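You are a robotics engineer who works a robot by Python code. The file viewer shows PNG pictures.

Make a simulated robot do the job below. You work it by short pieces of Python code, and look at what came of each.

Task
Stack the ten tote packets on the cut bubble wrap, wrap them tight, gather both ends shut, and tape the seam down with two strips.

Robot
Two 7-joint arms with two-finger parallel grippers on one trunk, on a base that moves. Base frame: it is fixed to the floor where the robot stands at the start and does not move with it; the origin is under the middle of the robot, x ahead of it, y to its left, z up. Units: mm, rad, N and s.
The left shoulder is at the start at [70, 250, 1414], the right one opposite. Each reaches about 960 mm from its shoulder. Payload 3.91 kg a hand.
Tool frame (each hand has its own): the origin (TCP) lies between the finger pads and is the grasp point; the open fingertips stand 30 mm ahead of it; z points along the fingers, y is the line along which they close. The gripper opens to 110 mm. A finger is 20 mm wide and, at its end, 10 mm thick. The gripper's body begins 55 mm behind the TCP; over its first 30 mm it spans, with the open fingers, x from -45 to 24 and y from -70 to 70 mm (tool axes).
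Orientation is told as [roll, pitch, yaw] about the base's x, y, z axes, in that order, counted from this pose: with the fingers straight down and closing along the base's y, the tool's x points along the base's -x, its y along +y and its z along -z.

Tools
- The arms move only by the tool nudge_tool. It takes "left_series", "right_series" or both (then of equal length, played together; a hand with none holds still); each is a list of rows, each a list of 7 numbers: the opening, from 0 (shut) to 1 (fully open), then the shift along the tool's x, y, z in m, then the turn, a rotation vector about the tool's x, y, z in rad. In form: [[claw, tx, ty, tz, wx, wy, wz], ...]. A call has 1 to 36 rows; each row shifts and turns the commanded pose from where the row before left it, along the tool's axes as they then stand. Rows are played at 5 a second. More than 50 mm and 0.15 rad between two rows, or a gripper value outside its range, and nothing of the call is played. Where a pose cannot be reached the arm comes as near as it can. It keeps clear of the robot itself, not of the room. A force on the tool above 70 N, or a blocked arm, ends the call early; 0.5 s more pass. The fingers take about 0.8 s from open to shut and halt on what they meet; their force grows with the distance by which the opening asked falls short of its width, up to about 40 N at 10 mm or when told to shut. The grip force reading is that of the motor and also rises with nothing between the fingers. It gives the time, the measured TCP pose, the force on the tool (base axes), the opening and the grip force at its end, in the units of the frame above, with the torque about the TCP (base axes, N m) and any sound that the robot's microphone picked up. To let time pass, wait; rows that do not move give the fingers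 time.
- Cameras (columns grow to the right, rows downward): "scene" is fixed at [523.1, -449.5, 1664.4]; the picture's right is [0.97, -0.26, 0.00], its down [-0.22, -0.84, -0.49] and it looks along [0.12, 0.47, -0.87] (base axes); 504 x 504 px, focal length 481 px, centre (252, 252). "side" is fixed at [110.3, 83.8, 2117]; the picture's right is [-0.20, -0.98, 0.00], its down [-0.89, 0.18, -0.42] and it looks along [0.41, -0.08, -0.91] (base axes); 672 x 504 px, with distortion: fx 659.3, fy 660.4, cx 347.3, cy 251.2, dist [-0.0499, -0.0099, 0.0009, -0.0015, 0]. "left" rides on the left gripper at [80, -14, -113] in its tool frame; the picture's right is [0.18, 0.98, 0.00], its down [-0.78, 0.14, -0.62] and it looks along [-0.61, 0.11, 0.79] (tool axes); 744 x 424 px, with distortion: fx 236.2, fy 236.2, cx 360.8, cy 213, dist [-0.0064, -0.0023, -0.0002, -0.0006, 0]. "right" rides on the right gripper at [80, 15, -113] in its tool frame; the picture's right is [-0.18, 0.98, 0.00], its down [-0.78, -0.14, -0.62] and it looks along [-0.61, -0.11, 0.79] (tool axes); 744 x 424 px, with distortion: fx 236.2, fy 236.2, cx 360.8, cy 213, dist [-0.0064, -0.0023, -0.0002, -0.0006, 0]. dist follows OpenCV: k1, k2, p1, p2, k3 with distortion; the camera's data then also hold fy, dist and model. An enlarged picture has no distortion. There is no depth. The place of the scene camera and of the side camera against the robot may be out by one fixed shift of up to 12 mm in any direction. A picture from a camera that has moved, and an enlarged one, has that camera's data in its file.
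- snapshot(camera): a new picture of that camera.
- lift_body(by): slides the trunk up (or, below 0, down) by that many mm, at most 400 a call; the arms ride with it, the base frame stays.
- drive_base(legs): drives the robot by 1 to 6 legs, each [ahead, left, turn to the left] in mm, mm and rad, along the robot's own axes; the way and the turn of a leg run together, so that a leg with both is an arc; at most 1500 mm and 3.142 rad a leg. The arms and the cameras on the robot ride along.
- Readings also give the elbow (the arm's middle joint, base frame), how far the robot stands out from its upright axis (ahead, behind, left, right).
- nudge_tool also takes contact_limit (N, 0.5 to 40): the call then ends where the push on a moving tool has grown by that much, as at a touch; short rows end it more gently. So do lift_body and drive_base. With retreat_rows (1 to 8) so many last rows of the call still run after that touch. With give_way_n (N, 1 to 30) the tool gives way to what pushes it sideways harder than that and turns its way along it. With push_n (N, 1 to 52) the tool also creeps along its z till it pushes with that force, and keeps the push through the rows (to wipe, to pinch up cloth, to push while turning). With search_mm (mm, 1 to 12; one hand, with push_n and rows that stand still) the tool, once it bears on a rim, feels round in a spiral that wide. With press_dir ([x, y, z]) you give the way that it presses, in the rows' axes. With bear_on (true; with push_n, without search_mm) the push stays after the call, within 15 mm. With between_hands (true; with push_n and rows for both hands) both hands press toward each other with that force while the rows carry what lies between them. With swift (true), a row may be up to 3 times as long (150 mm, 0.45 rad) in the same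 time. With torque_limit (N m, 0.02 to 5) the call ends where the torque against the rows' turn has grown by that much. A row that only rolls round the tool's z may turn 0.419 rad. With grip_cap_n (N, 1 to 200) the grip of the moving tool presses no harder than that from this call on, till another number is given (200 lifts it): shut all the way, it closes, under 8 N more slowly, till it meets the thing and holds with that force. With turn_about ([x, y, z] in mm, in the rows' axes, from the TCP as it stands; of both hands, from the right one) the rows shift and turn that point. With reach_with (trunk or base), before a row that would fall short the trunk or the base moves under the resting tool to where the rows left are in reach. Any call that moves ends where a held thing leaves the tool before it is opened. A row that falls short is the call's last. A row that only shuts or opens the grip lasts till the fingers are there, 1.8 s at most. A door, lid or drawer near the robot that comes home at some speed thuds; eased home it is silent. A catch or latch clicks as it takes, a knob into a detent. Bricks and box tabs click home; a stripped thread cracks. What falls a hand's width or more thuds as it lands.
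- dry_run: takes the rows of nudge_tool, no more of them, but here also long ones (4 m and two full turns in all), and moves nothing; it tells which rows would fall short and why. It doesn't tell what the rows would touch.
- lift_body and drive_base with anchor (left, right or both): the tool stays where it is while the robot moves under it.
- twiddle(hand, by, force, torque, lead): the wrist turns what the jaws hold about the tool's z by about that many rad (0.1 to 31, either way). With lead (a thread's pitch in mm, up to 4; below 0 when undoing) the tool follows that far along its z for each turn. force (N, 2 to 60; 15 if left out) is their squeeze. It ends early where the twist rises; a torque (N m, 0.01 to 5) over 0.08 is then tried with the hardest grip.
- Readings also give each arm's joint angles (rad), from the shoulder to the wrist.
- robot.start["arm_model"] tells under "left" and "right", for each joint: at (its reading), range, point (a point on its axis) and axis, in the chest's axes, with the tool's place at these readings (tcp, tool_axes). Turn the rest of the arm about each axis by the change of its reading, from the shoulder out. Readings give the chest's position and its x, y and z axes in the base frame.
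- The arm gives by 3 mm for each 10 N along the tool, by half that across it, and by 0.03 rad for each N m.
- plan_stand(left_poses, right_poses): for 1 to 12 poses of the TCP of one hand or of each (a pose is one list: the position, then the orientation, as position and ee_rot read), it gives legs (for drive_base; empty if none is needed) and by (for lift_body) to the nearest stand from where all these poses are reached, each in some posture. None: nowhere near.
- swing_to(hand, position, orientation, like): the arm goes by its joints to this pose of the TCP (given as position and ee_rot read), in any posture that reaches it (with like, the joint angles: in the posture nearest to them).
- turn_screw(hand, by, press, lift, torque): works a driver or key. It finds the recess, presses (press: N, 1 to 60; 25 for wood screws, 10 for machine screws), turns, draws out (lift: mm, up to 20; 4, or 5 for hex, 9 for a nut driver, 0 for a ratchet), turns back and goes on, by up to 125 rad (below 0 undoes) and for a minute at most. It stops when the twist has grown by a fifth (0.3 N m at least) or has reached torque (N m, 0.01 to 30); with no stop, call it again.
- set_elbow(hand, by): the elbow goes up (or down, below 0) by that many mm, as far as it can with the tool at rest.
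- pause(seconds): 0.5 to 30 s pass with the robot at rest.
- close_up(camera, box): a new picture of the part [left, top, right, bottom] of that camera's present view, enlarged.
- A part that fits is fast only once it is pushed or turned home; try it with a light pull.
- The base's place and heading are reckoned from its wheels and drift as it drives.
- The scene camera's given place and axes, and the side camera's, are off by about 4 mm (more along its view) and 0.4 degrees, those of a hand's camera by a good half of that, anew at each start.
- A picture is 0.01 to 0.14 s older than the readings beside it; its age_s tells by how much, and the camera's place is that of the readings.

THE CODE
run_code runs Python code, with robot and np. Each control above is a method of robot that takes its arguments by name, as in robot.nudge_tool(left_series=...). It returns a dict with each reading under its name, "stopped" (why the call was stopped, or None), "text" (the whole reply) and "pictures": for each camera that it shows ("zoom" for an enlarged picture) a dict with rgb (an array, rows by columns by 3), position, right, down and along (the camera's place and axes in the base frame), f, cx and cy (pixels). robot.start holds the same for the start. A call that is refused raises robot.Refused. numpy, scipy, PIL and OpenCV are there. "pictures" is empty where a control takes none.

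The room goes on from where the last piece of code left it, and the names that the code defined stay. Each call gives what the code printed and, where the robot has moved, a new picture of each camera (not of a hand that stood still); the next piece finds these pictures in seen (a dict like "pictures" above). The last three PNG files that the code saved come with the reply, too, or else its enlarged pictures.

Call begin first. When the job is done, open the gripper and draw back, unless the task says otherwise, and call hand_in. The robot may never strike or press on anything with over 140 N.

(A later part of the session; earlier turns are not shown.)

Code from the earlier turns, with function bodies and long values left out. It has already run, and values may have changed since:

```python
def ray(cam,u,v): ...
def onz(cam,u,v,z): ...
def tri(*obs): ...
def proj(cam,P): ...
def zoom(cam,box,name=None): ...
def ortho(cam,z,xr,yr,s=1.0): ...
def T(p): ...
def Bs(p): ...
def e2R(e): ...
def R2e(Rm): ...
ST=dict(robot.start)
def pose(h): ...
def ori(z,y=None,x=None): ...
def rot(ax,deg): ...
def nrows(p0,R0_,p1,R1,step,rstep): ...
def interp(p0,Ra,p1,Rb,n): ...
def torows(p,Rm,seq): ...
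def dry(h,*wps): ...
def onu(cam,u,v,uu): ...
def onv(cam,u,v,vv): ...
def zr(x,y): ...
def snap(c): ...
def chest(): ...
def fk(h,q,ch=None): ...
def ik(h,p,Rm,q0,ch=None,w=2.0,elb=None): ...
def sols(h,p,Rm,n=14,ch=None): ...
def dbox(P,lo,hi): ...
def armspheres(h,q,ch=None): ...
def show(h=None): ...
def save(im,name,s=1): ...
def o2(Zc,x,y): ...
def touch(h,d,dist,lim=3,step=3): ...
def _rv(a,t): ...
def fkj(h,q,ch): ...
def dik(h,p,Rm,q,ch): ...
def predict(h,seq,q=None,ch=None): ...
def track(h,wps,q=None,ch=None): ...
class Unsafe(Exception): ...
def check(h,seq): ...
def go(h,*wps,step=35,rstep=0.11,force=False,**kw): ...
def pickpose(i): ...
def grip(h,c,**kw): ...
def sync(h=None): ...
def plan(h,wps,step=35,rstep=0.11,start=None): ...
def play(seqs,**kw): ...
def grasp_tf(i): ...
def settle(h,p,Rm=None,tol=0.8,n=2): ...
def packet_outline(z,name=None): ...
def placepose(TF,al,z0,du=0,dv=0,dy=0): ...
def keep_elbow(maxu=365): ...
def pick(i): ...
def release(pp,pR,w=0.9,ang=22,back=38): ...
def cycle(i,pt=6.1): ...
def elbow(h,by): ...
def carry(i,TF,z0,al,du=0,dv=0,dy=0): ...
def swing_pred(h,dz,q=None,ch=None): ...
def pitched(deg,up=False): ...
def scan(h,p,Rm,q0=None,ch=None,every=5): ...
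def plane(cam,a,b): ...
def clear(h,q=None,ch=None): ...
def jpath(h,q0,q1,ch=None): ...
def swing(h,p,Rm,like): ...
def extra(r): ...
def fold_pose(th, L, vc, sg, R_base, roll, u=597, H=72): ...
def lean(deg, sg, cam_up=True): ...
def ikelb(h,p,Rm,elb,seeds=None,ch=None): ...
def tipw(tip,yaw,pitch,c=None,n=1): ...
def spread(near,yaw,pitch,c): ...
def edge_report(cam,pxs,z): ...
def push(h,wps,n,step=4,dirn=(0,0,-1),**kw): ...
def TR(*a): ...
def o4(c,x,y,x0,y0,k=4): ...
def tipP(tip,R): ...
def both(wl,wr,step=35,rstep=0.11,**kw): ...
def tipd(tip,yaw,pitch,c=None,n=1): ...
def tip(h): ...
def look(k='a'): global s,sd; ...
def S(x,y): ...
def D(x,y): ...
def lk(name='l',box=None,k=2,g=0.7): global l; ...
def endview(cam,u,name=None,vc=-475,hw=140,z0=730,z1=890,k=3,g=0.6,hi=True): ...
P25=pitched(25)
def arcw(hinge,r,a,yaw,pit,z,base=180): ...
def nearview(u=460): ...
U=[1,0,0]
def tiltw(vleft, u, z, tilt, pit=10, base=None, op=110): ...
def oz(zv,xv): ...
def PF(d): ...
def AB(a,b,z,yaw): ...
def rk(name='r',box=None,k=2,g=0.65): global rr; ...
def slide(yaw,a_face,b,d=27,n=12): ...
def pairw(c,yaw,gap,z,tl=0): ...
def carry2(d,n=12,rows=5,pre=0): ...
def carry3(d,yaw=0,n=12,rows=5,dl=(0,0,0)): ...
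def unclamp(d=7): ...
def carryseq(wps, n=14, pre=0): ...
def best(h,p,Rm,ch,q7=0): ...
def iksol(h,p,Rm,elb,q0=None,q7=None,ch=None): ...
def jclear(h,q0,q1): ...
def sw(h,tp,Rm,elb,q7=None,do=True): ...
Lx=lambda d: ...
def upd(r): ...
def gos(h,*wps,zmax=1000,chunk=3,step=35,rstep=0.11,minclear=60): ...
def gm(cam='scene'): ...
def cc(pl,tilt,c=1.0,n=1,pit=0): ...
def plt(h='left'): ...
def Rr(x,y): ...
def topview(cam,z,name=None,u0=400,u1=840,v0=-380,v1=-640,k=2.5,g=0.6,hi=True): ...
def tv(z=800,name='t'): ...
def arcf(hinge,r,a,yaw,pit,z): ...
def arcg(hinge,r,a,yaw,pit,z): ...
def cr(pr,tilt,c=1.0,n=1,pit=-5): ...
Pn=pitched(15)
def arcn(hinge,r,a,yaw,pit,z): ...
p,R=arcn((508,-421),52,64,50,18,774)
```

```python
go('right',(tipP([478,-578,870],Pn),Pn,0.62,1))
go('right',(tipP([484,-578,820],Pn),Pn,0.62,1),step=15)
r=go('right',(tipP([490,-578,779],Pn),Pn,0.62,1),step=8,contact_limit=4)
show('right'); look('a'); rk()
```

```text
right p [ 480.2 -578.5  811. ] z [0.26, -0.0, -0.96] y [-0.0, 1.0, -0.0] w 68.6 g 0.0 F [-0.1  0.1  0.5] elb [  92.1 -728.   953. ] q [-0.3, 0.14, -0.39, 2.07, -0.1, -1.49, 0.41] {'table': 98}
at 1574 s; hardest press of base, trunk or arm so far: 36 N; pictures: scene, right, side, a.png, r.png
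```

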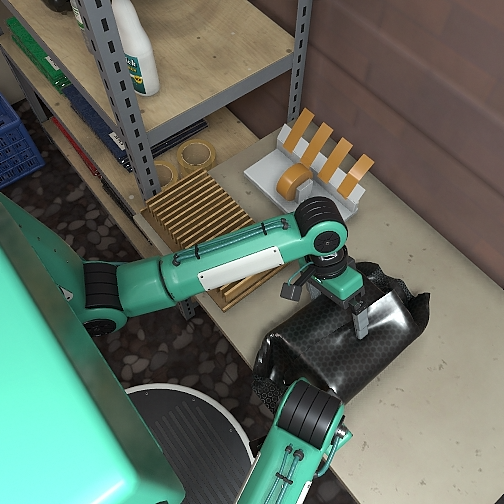

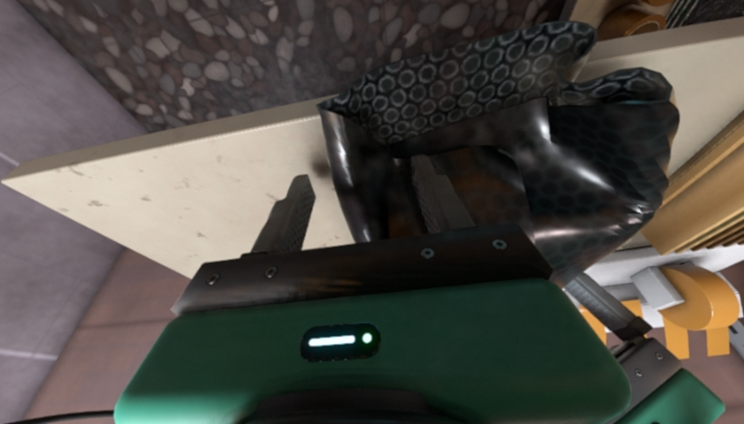

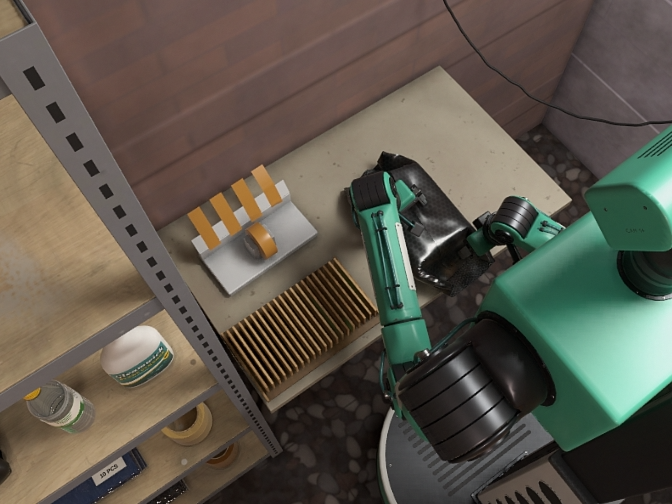

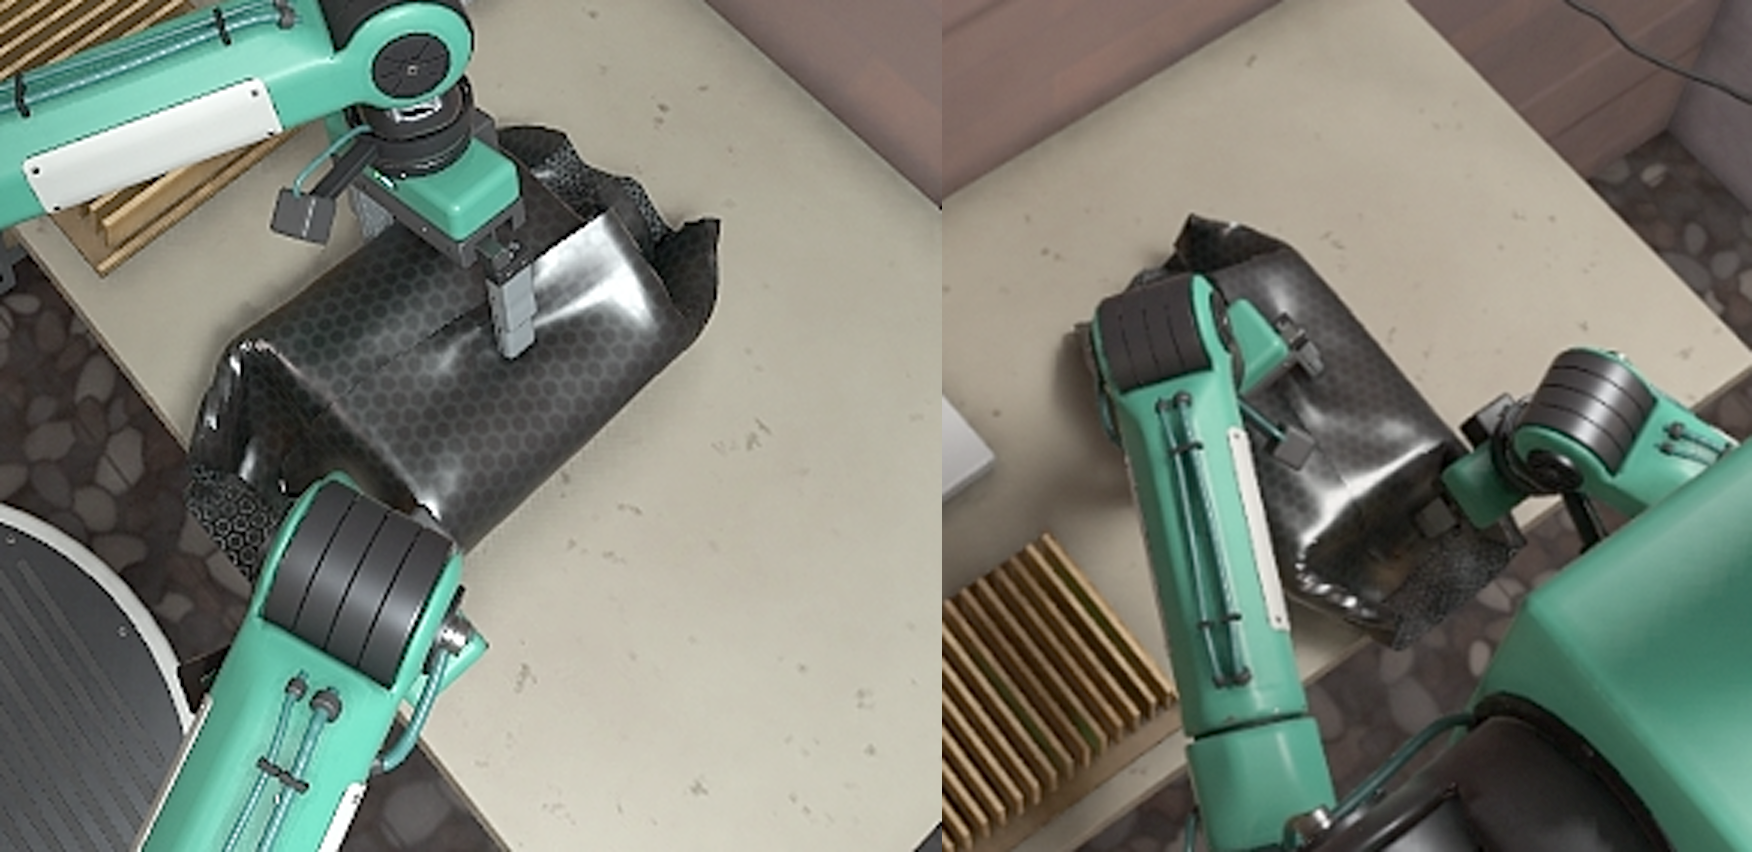

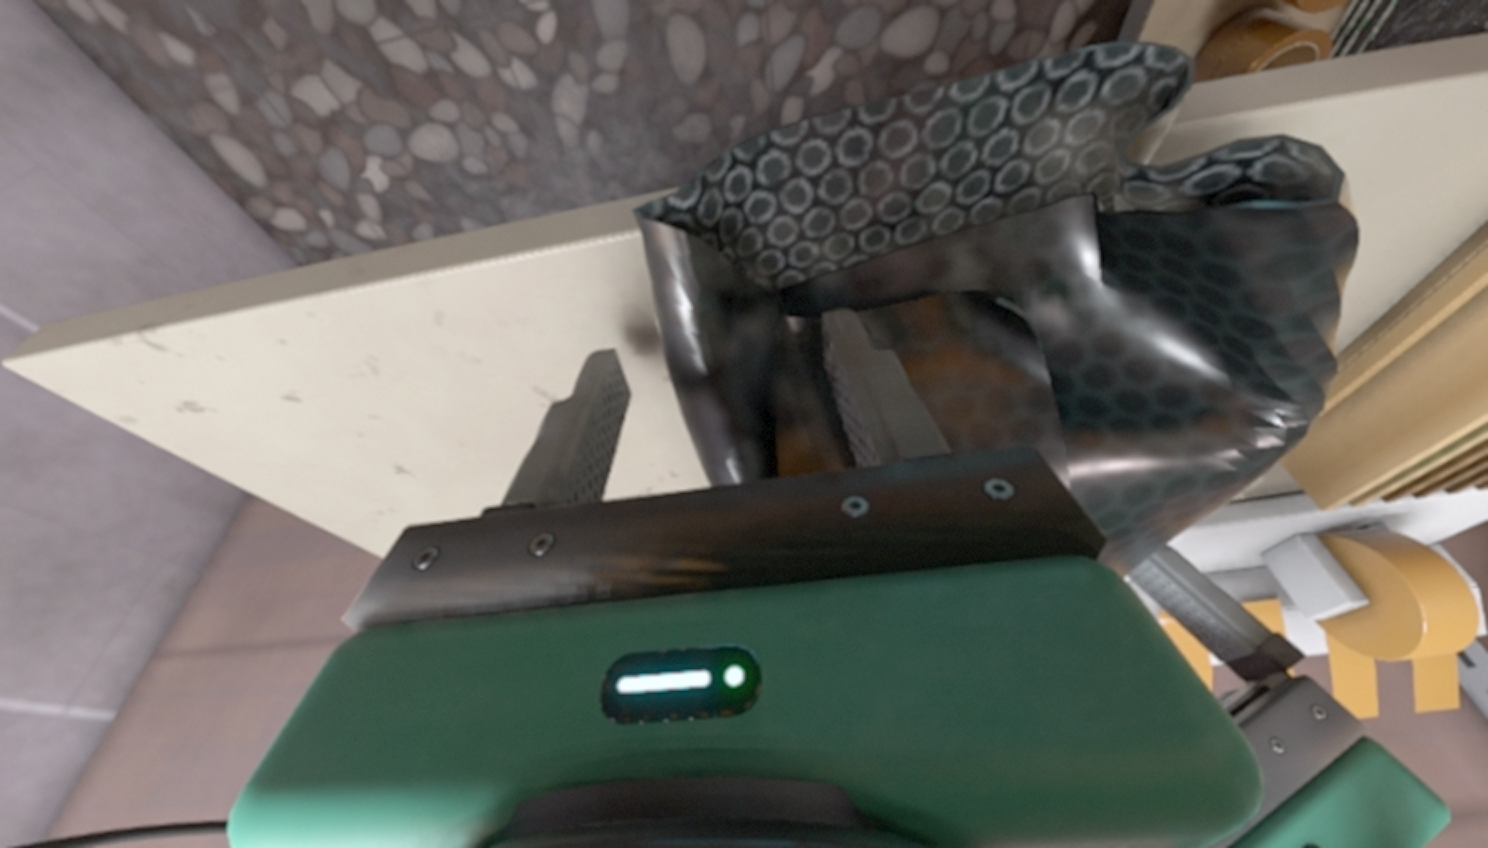

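```python
go('right',(tipP([490,-574,778],Pn),Pn,0.3,3),(tipP([490,-573,778],Pn),Pn,0.0,4))
grip('right',0.0);show('right')
rk();import shutil;shutil.copy('r.png','r1.png')
go('right',(tipP([490,-573,778],Pn),Pn,0.25,3),(tipP([469,-573,775],Pn),Pn,0.25,2),(tipP([469,-573,775],Pn),Pn,0.0,3))
grip('right',0.0);show('right')
look('a'); rk()
```

```text
right p [ 482.1 -572.4  806.6] z [0.25, -0.0, -0.97] y [-0.0, 1.0, -0.0] w 6.4 g 16.4 F [-0.2  0.2  0.3] elb [  96.7 -720.6  948.6] q [-0.29, 0.13, -0.4, 2.06, -0.1, -1.5, 0.41] {'table': 96}
right p [ 462.2 -572.9  803.8] z [0.26, -0.0, -0.96] y [-0.0, 1.0, -0.0] w 5.5 g 33.8 F [0.6 0.1 0.3] elb [  73.1 -726.1  960. ] q [-0.35, 0.14, -0.41, 2.08, -0.12, -1.46, 0.42] {'table': 92}
at 1584 s; hardest press of base, trunk or arm so far: 36 N; pictures: scene, right, side, r1.png, a.png, r.png
```

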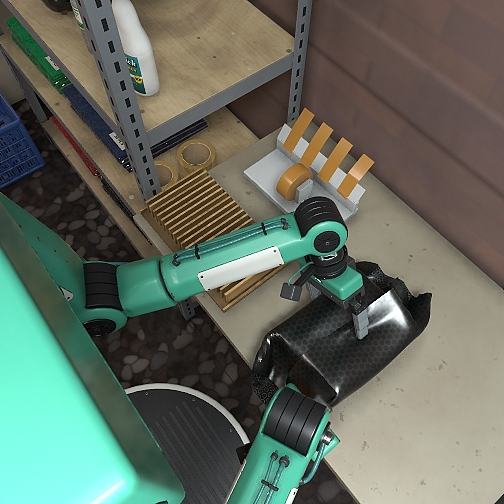

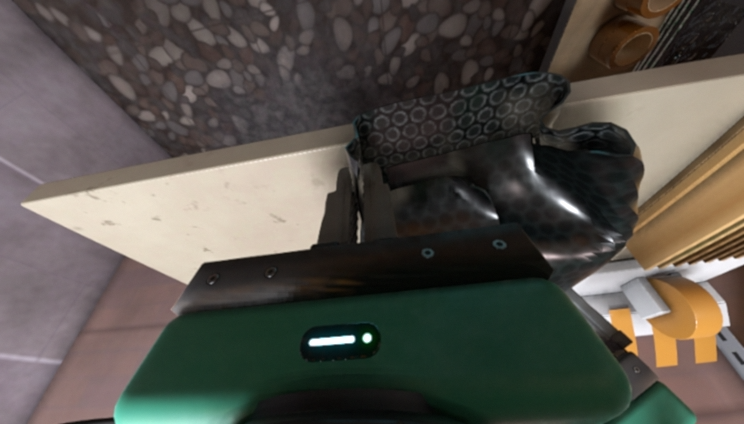

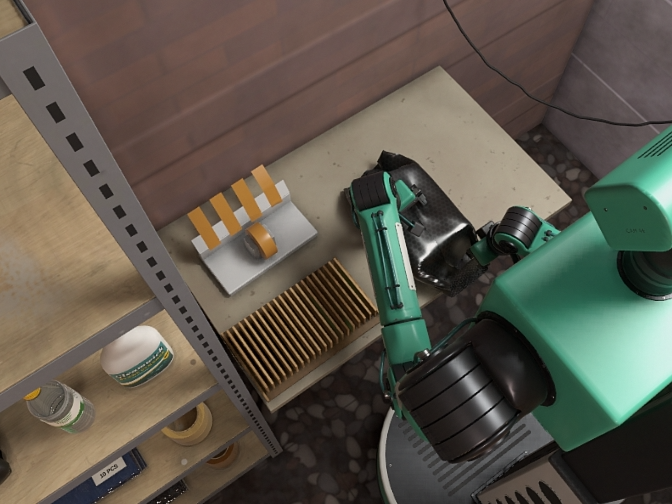

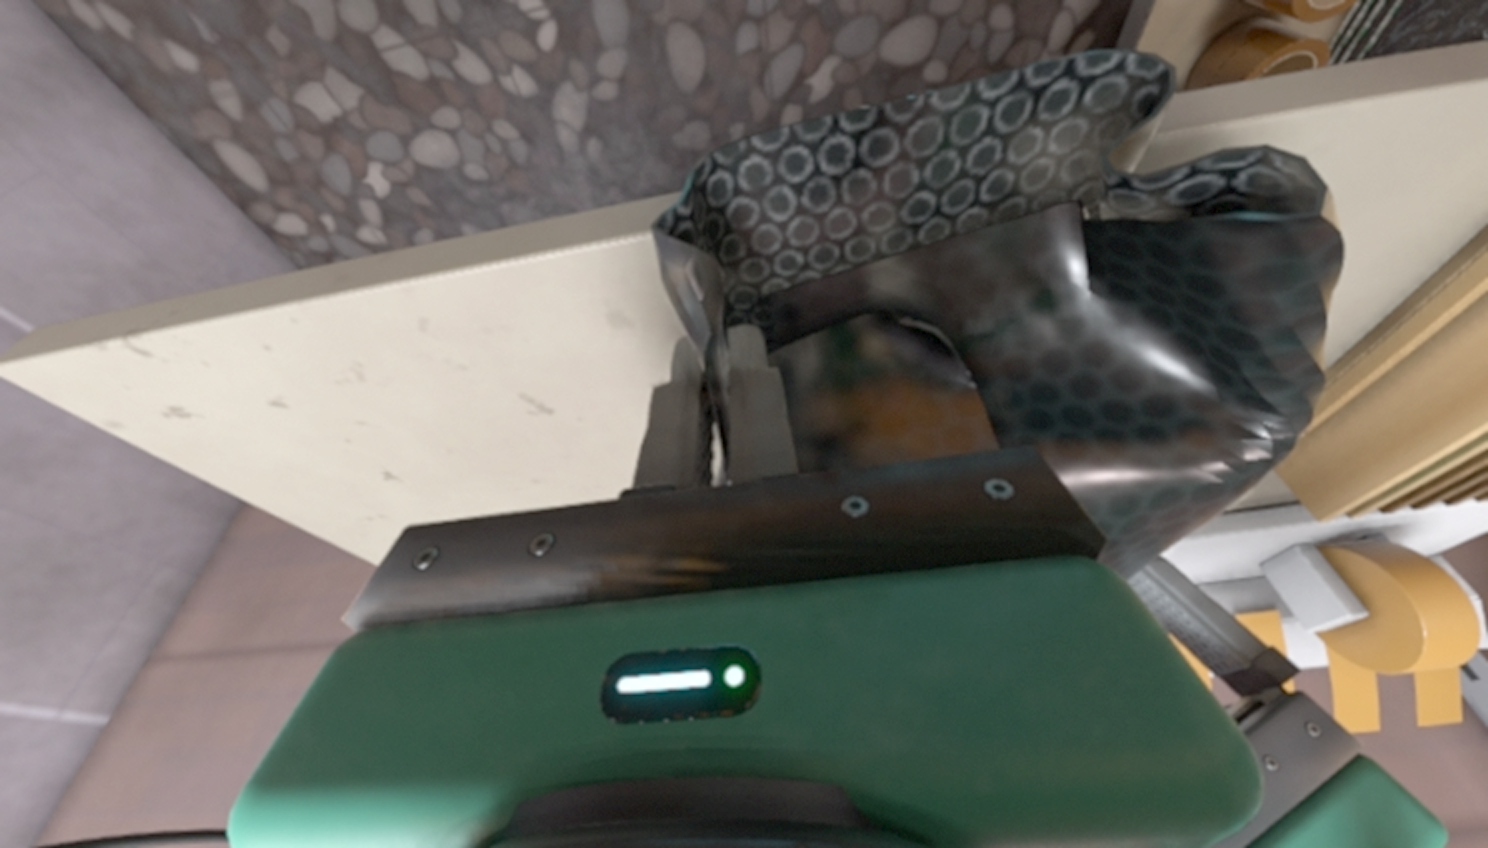

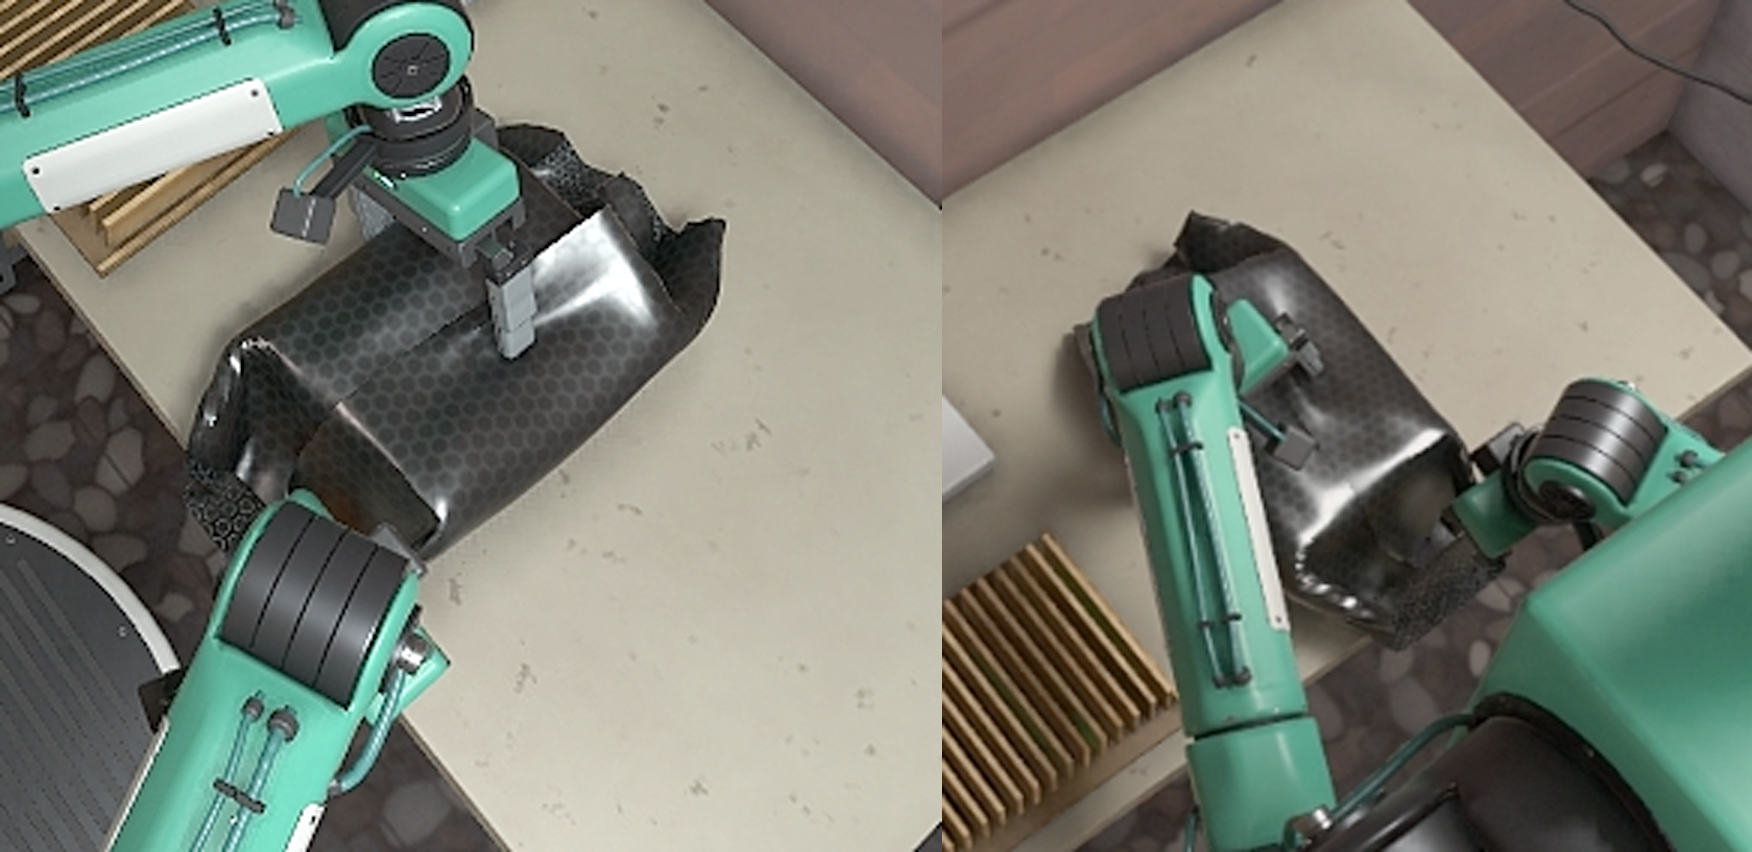

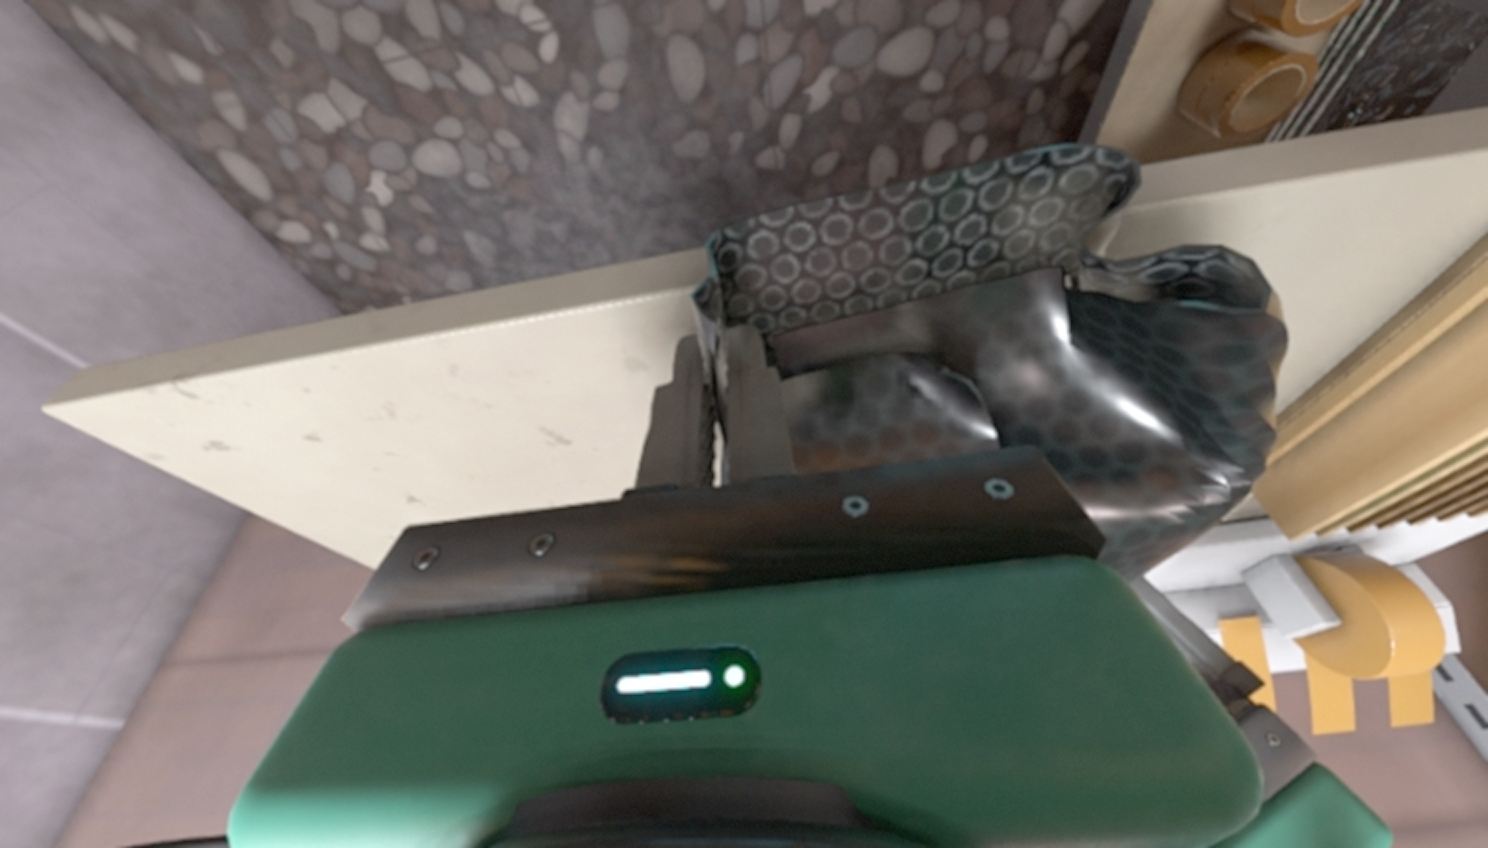

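```python
H=(518,-573)
w=[arcn(H,49,-a,-y,p,z)+(0.0,2) for a,y,p,z in [(12,10,15,775),(24,20,16,776),(36,30,17,776),(48,39,18,777)]]
for k in w:
    go('right',k,step=8,rstep=0.08); 
    print(ST['right_force'] if 'right_force' in ST else '')
show('right');show('left')
look('a'); rk()
```

```text
[0.6, -0.1, 1.2]
[0.4, 0.2, 0.2]
[-0.5, 0.4, 0.0]
[0.6, -0.4, 0.8]
right p [ 476.6 -536.5  806.5] z [0.31, -0.0, -0.95] y [0.6, 0.78, 0.19] w 5.2 g 33.1 F [ 0.4 -0.6  0.8] elb [  53.7 -610.2  965.5] q [-0.41, -0.15, -0.3, 2.04, -0.32, -1.37, 0.88] {'table': 86}
left p [ 621.4 -456.2  848.8] z [0.0, -0.4, -0.92] y [-0.0, 0.92, -0.4] w 109.6 g 0.5 F [ 0.3 -0.1  1. ] elb [ 288.2 -233.7  951.3] q [0.19, -0.13, -0.4, 1.6, 0.33, -1.64, 0.47] {'table': 111}
at 1588 s; hardest press of base, trunk or arm so far: 36 N; pictures: scene, right, side, a.png, r.png
```

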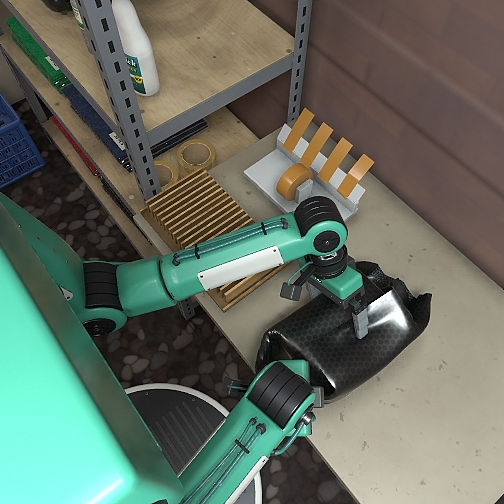

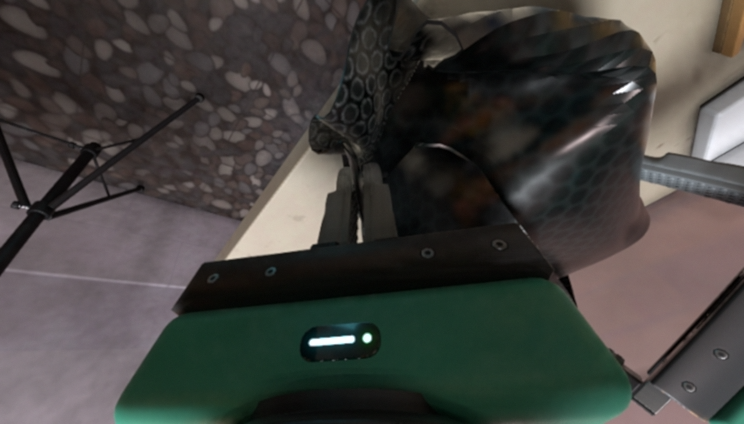

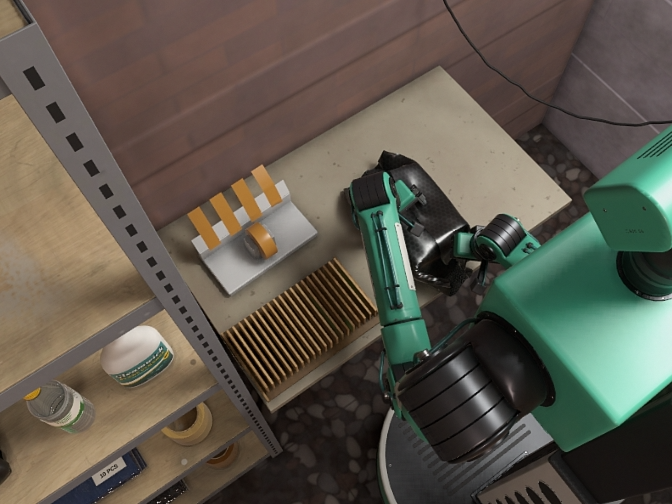

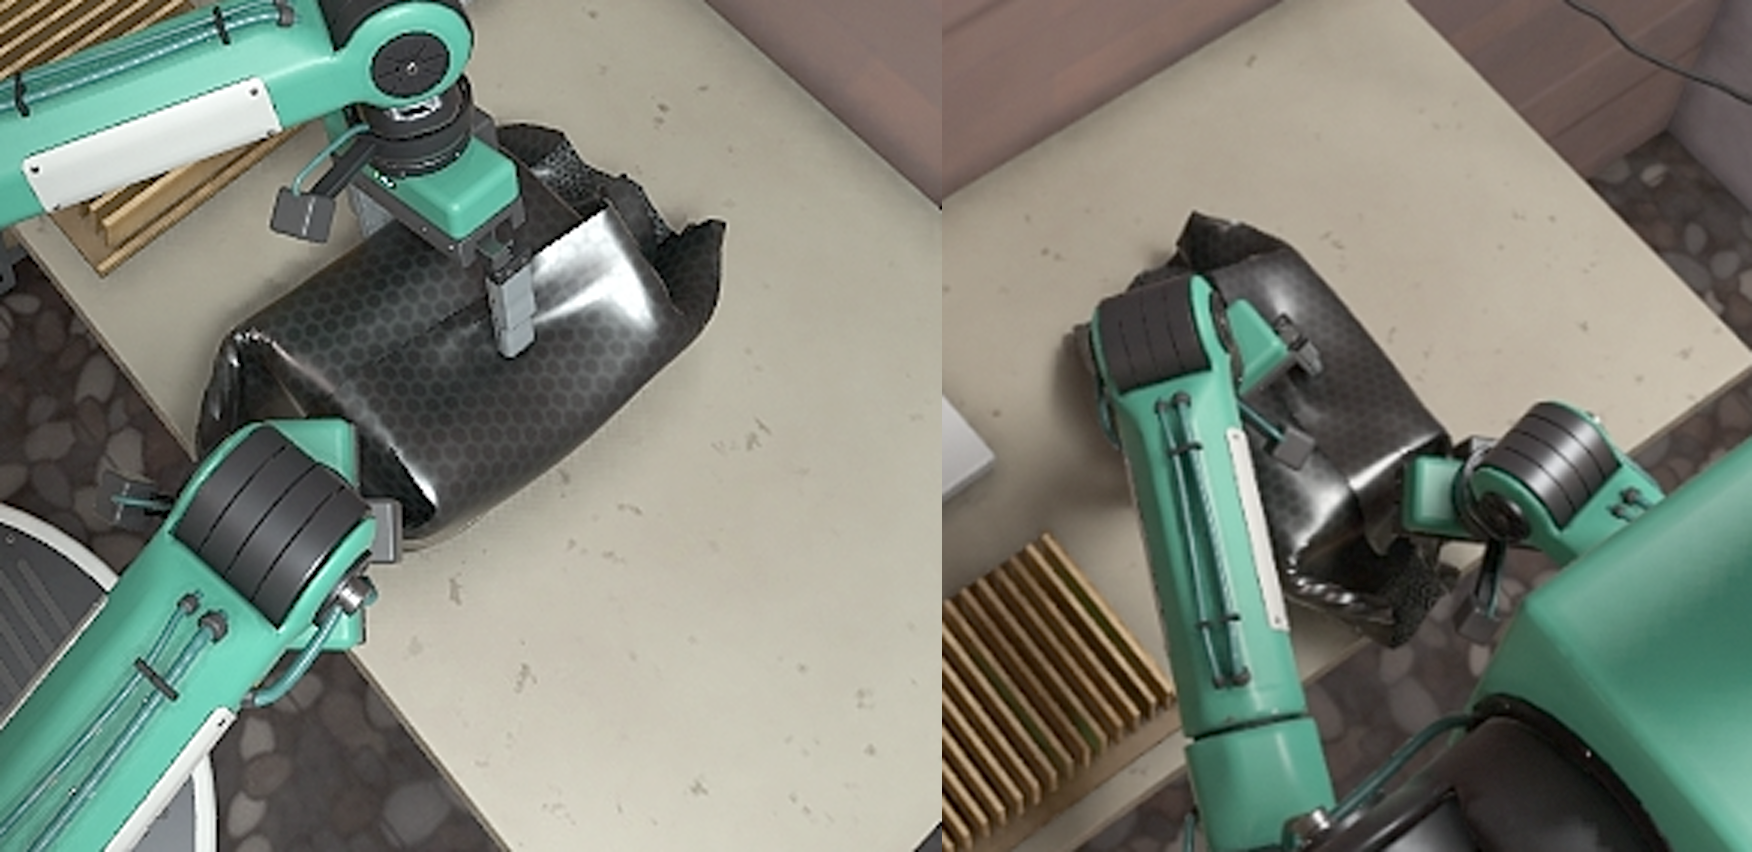

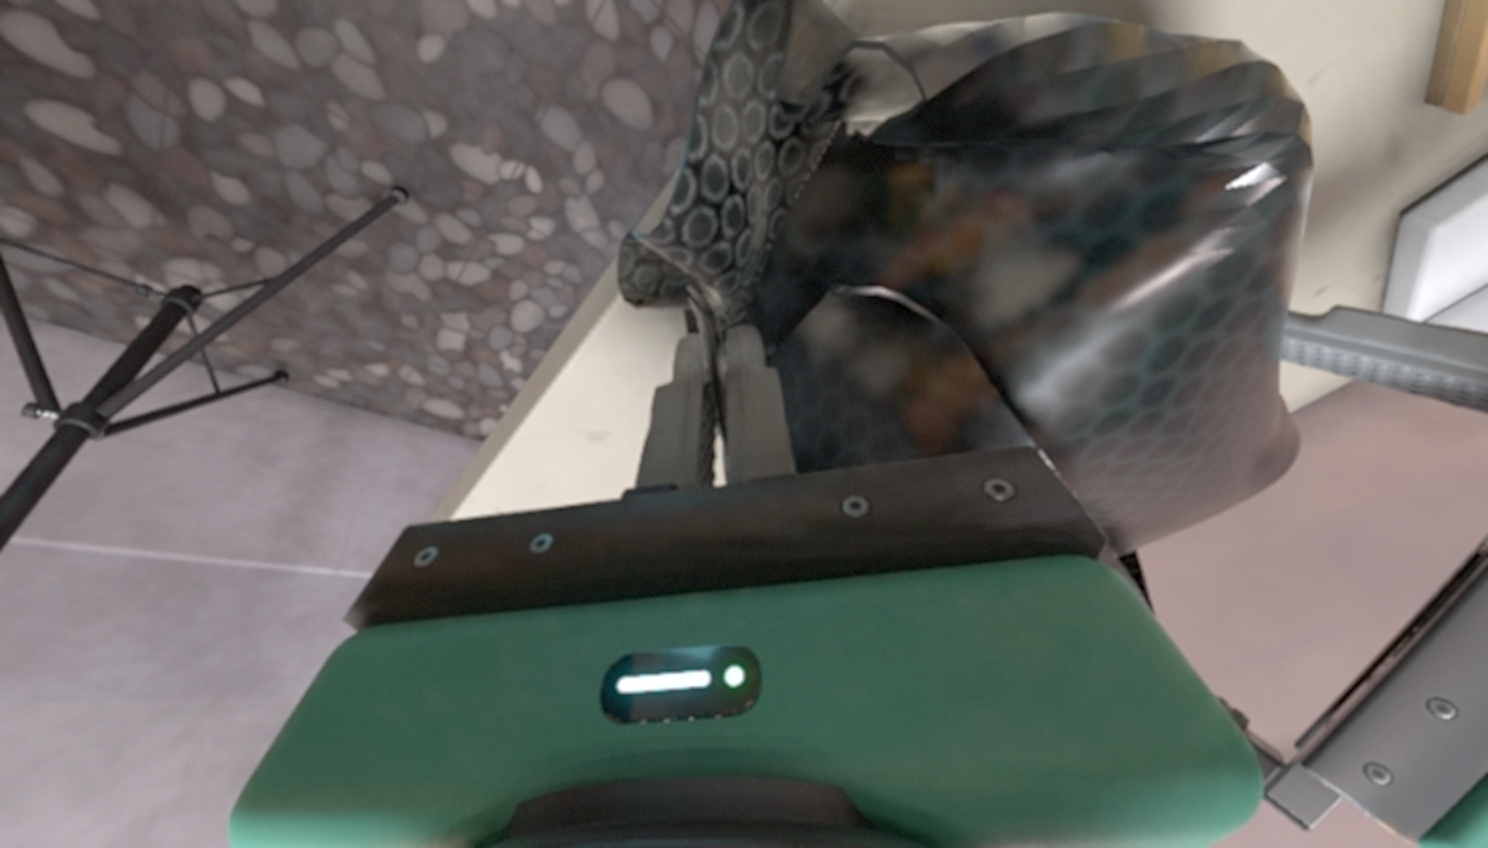

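```python
p,R=w[-1][:2]
go('right',(p,R,0.16,4))
go('right',(p-45*R[:,2]+[-15,0,10],R,0.16,1),step=15)
go('right',(tipP([420,-520,880],pitched(35)),pitched(35),0.6,1))
show('right'); look('a'); rk(); tv(780)
```

```text
right p [ 403.8 -520.5  904.1] z [0.57, -0.0, -0.82] y [-0.01, 1.0, -0.0] w 65.9 g 0.0 F [-0.1  0.1 -0.1] elb [   6.  -742.3  988.6] q [-0.53, 0.2, -0.71, 2.35, -0.57, -1.33, 0.64] {}
at 1598 s; hardest press of base, trunk or arm so far: 36 N; pictures: scene, right, side, a.png, r.png, t.png
```

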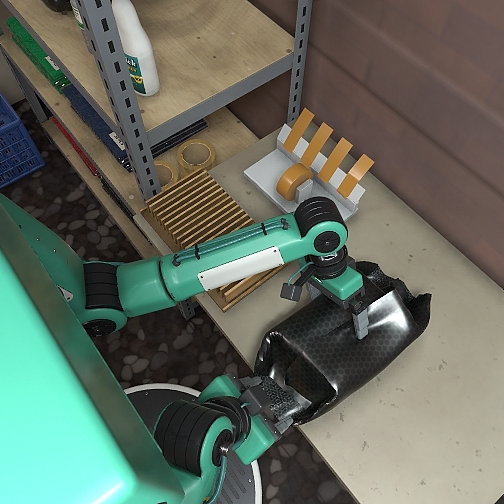

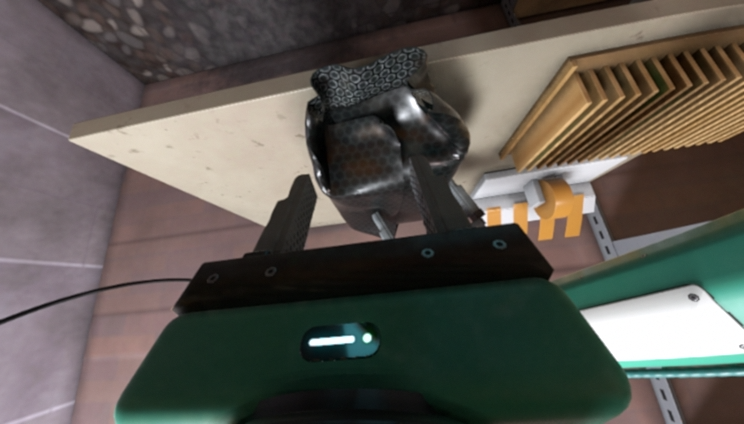

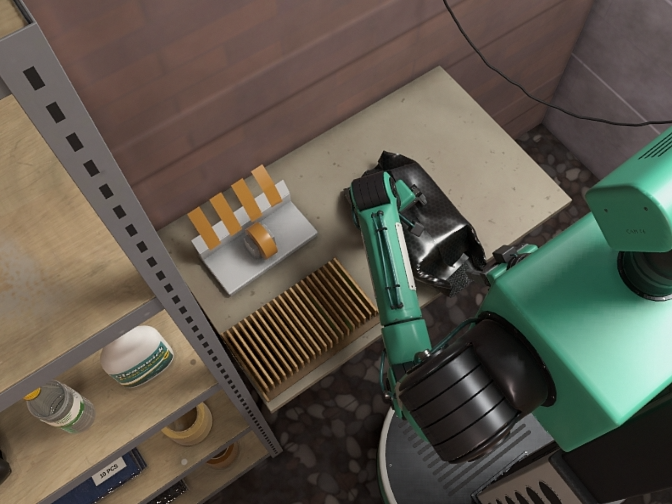

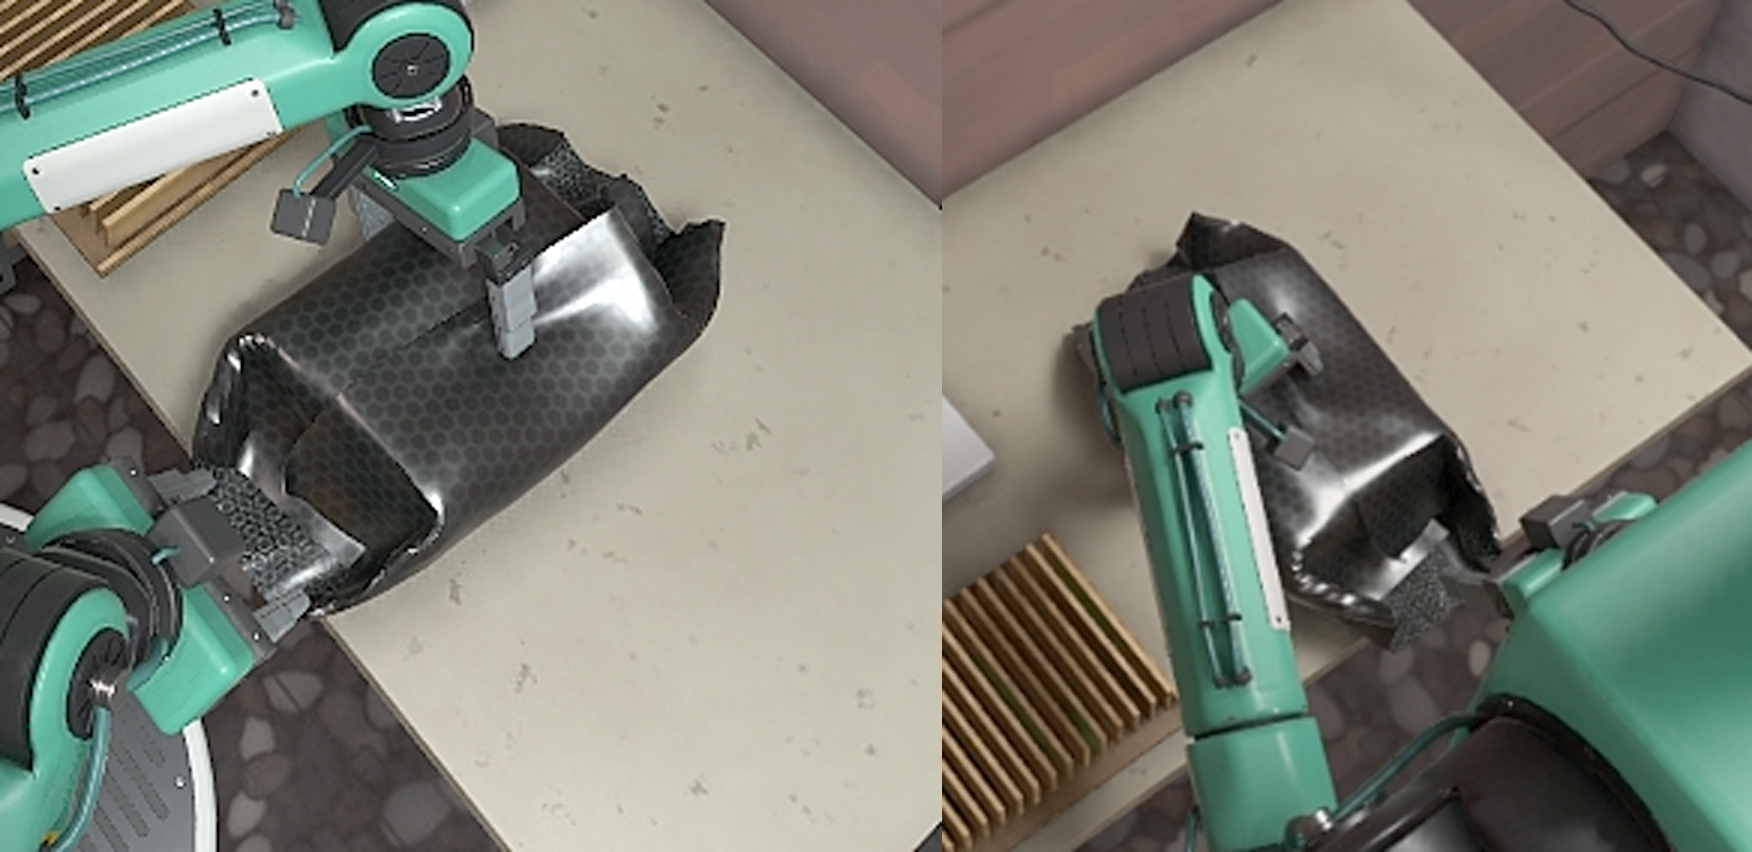

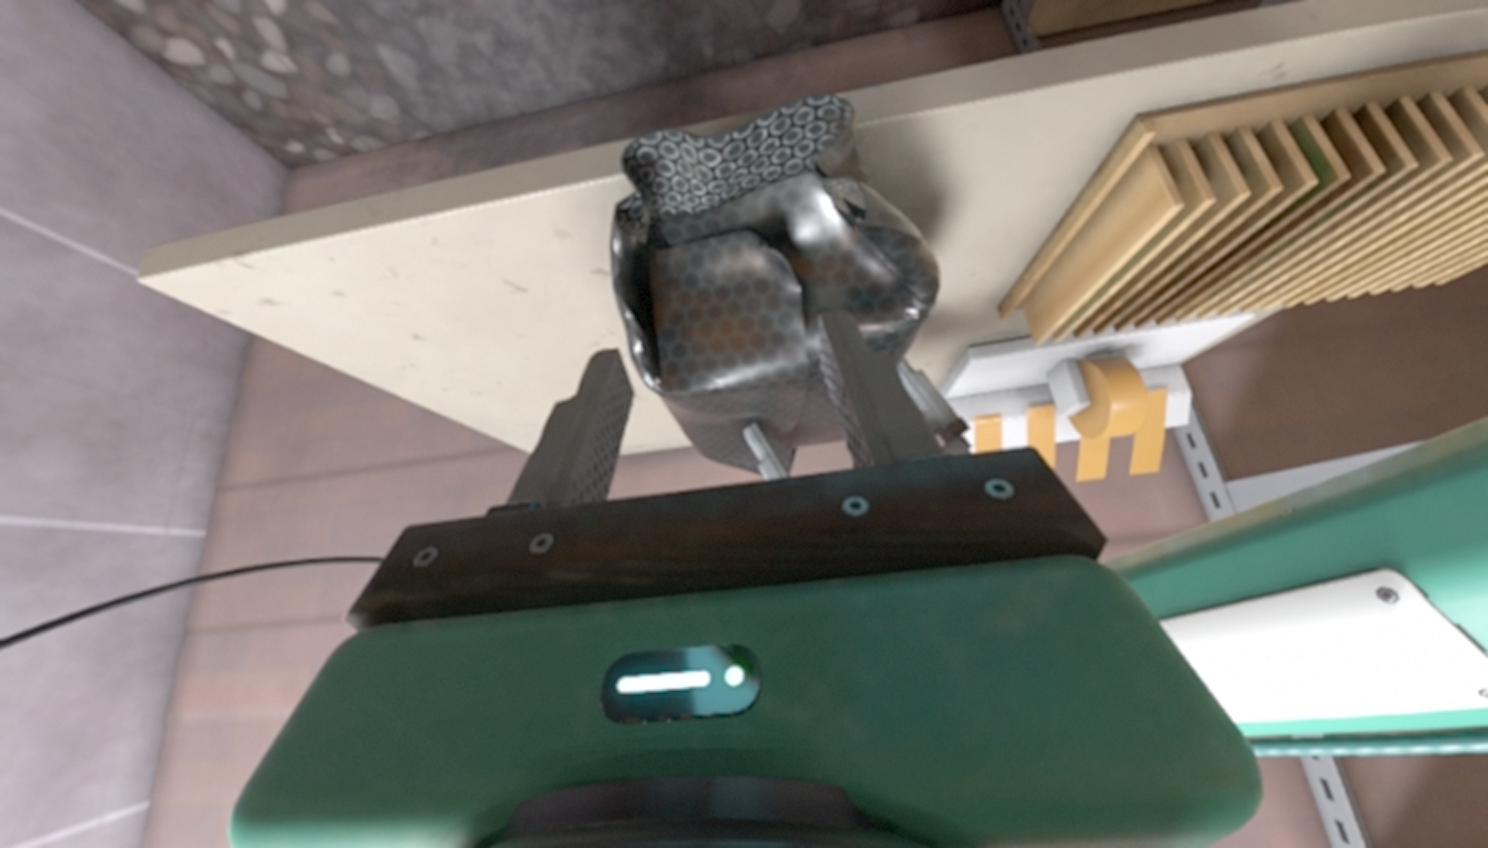

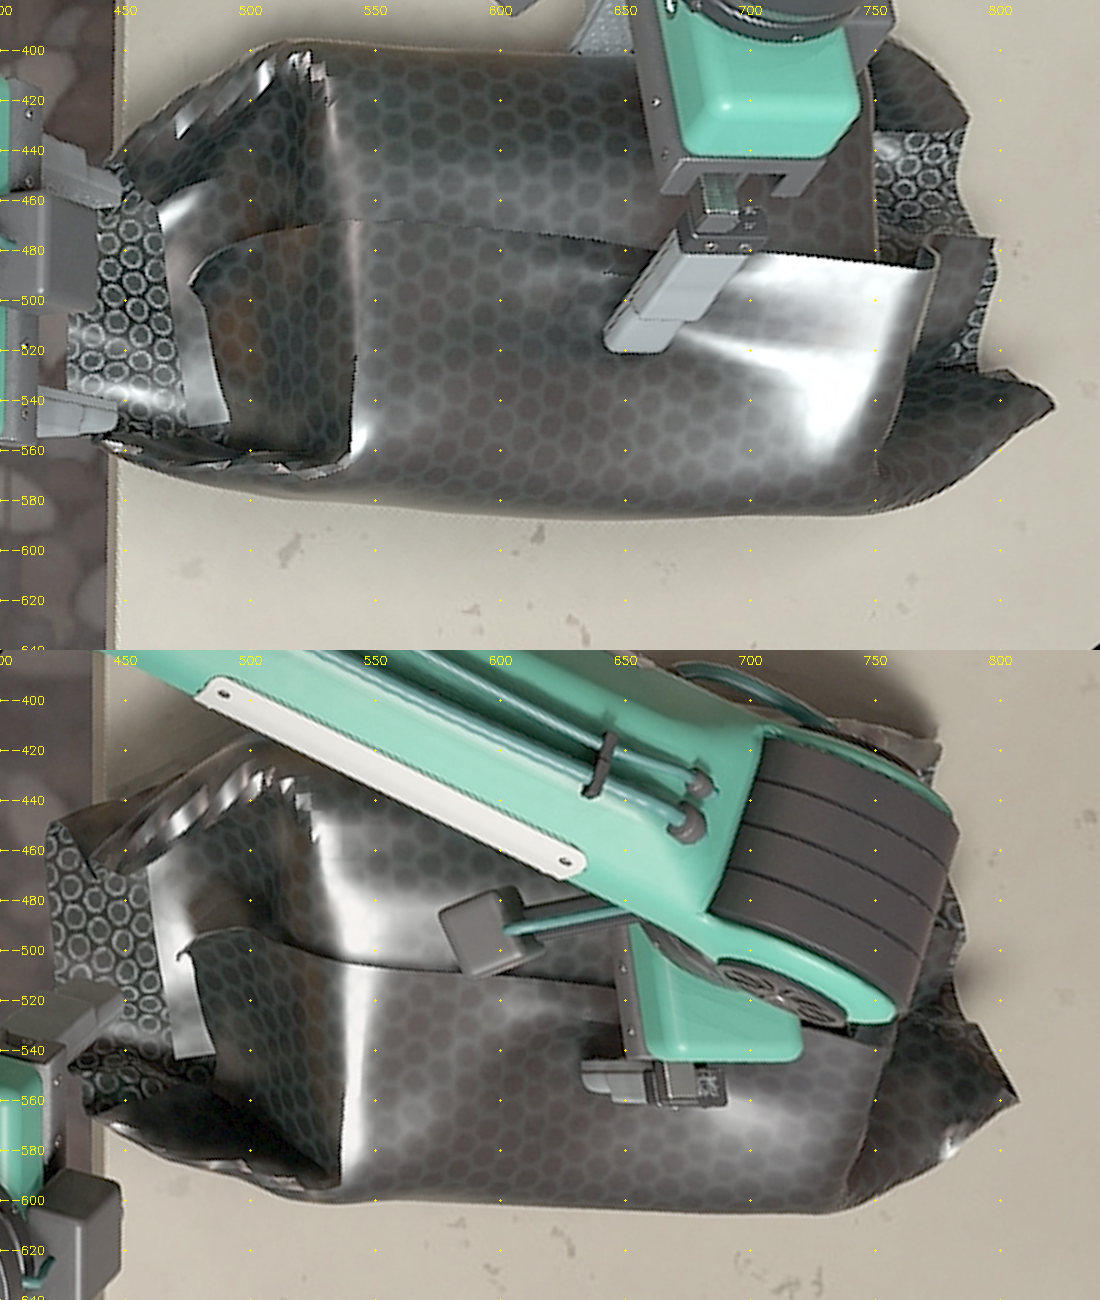

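```python
def cn(pr,tilt,c=1.0,n=1,pit=15):
    R=rot(U,tilt)@pitched(pit);return (np.array(pr,float)-30*R[:,2]+55*c*R[:,1],R,c,n)
go('right',cn([445,-592,830],22))
go('right',cn([448,-590,772],22),step=12)
go('right',cn([448,-546,772],22),step=8)
show('right'); look('a'); rk()
```

```text
right p [ 439.  -506.8  821.9] z [0.26, 0.36, -0.9] y [0.0, 0.93, 0.38] w 109.6 g 0.1 F [0.1 0.1 0.1] elb [  64.8 -750.5  962.4] q [-0.38, 0.21, -0.46, 2.13, 0.21, -1.29, 0.54] {'table': 88}
at 1602 s; hardest press of base, trunk or arm so far: 36 N; pictures: scene, right, side, a.png, r.png
```

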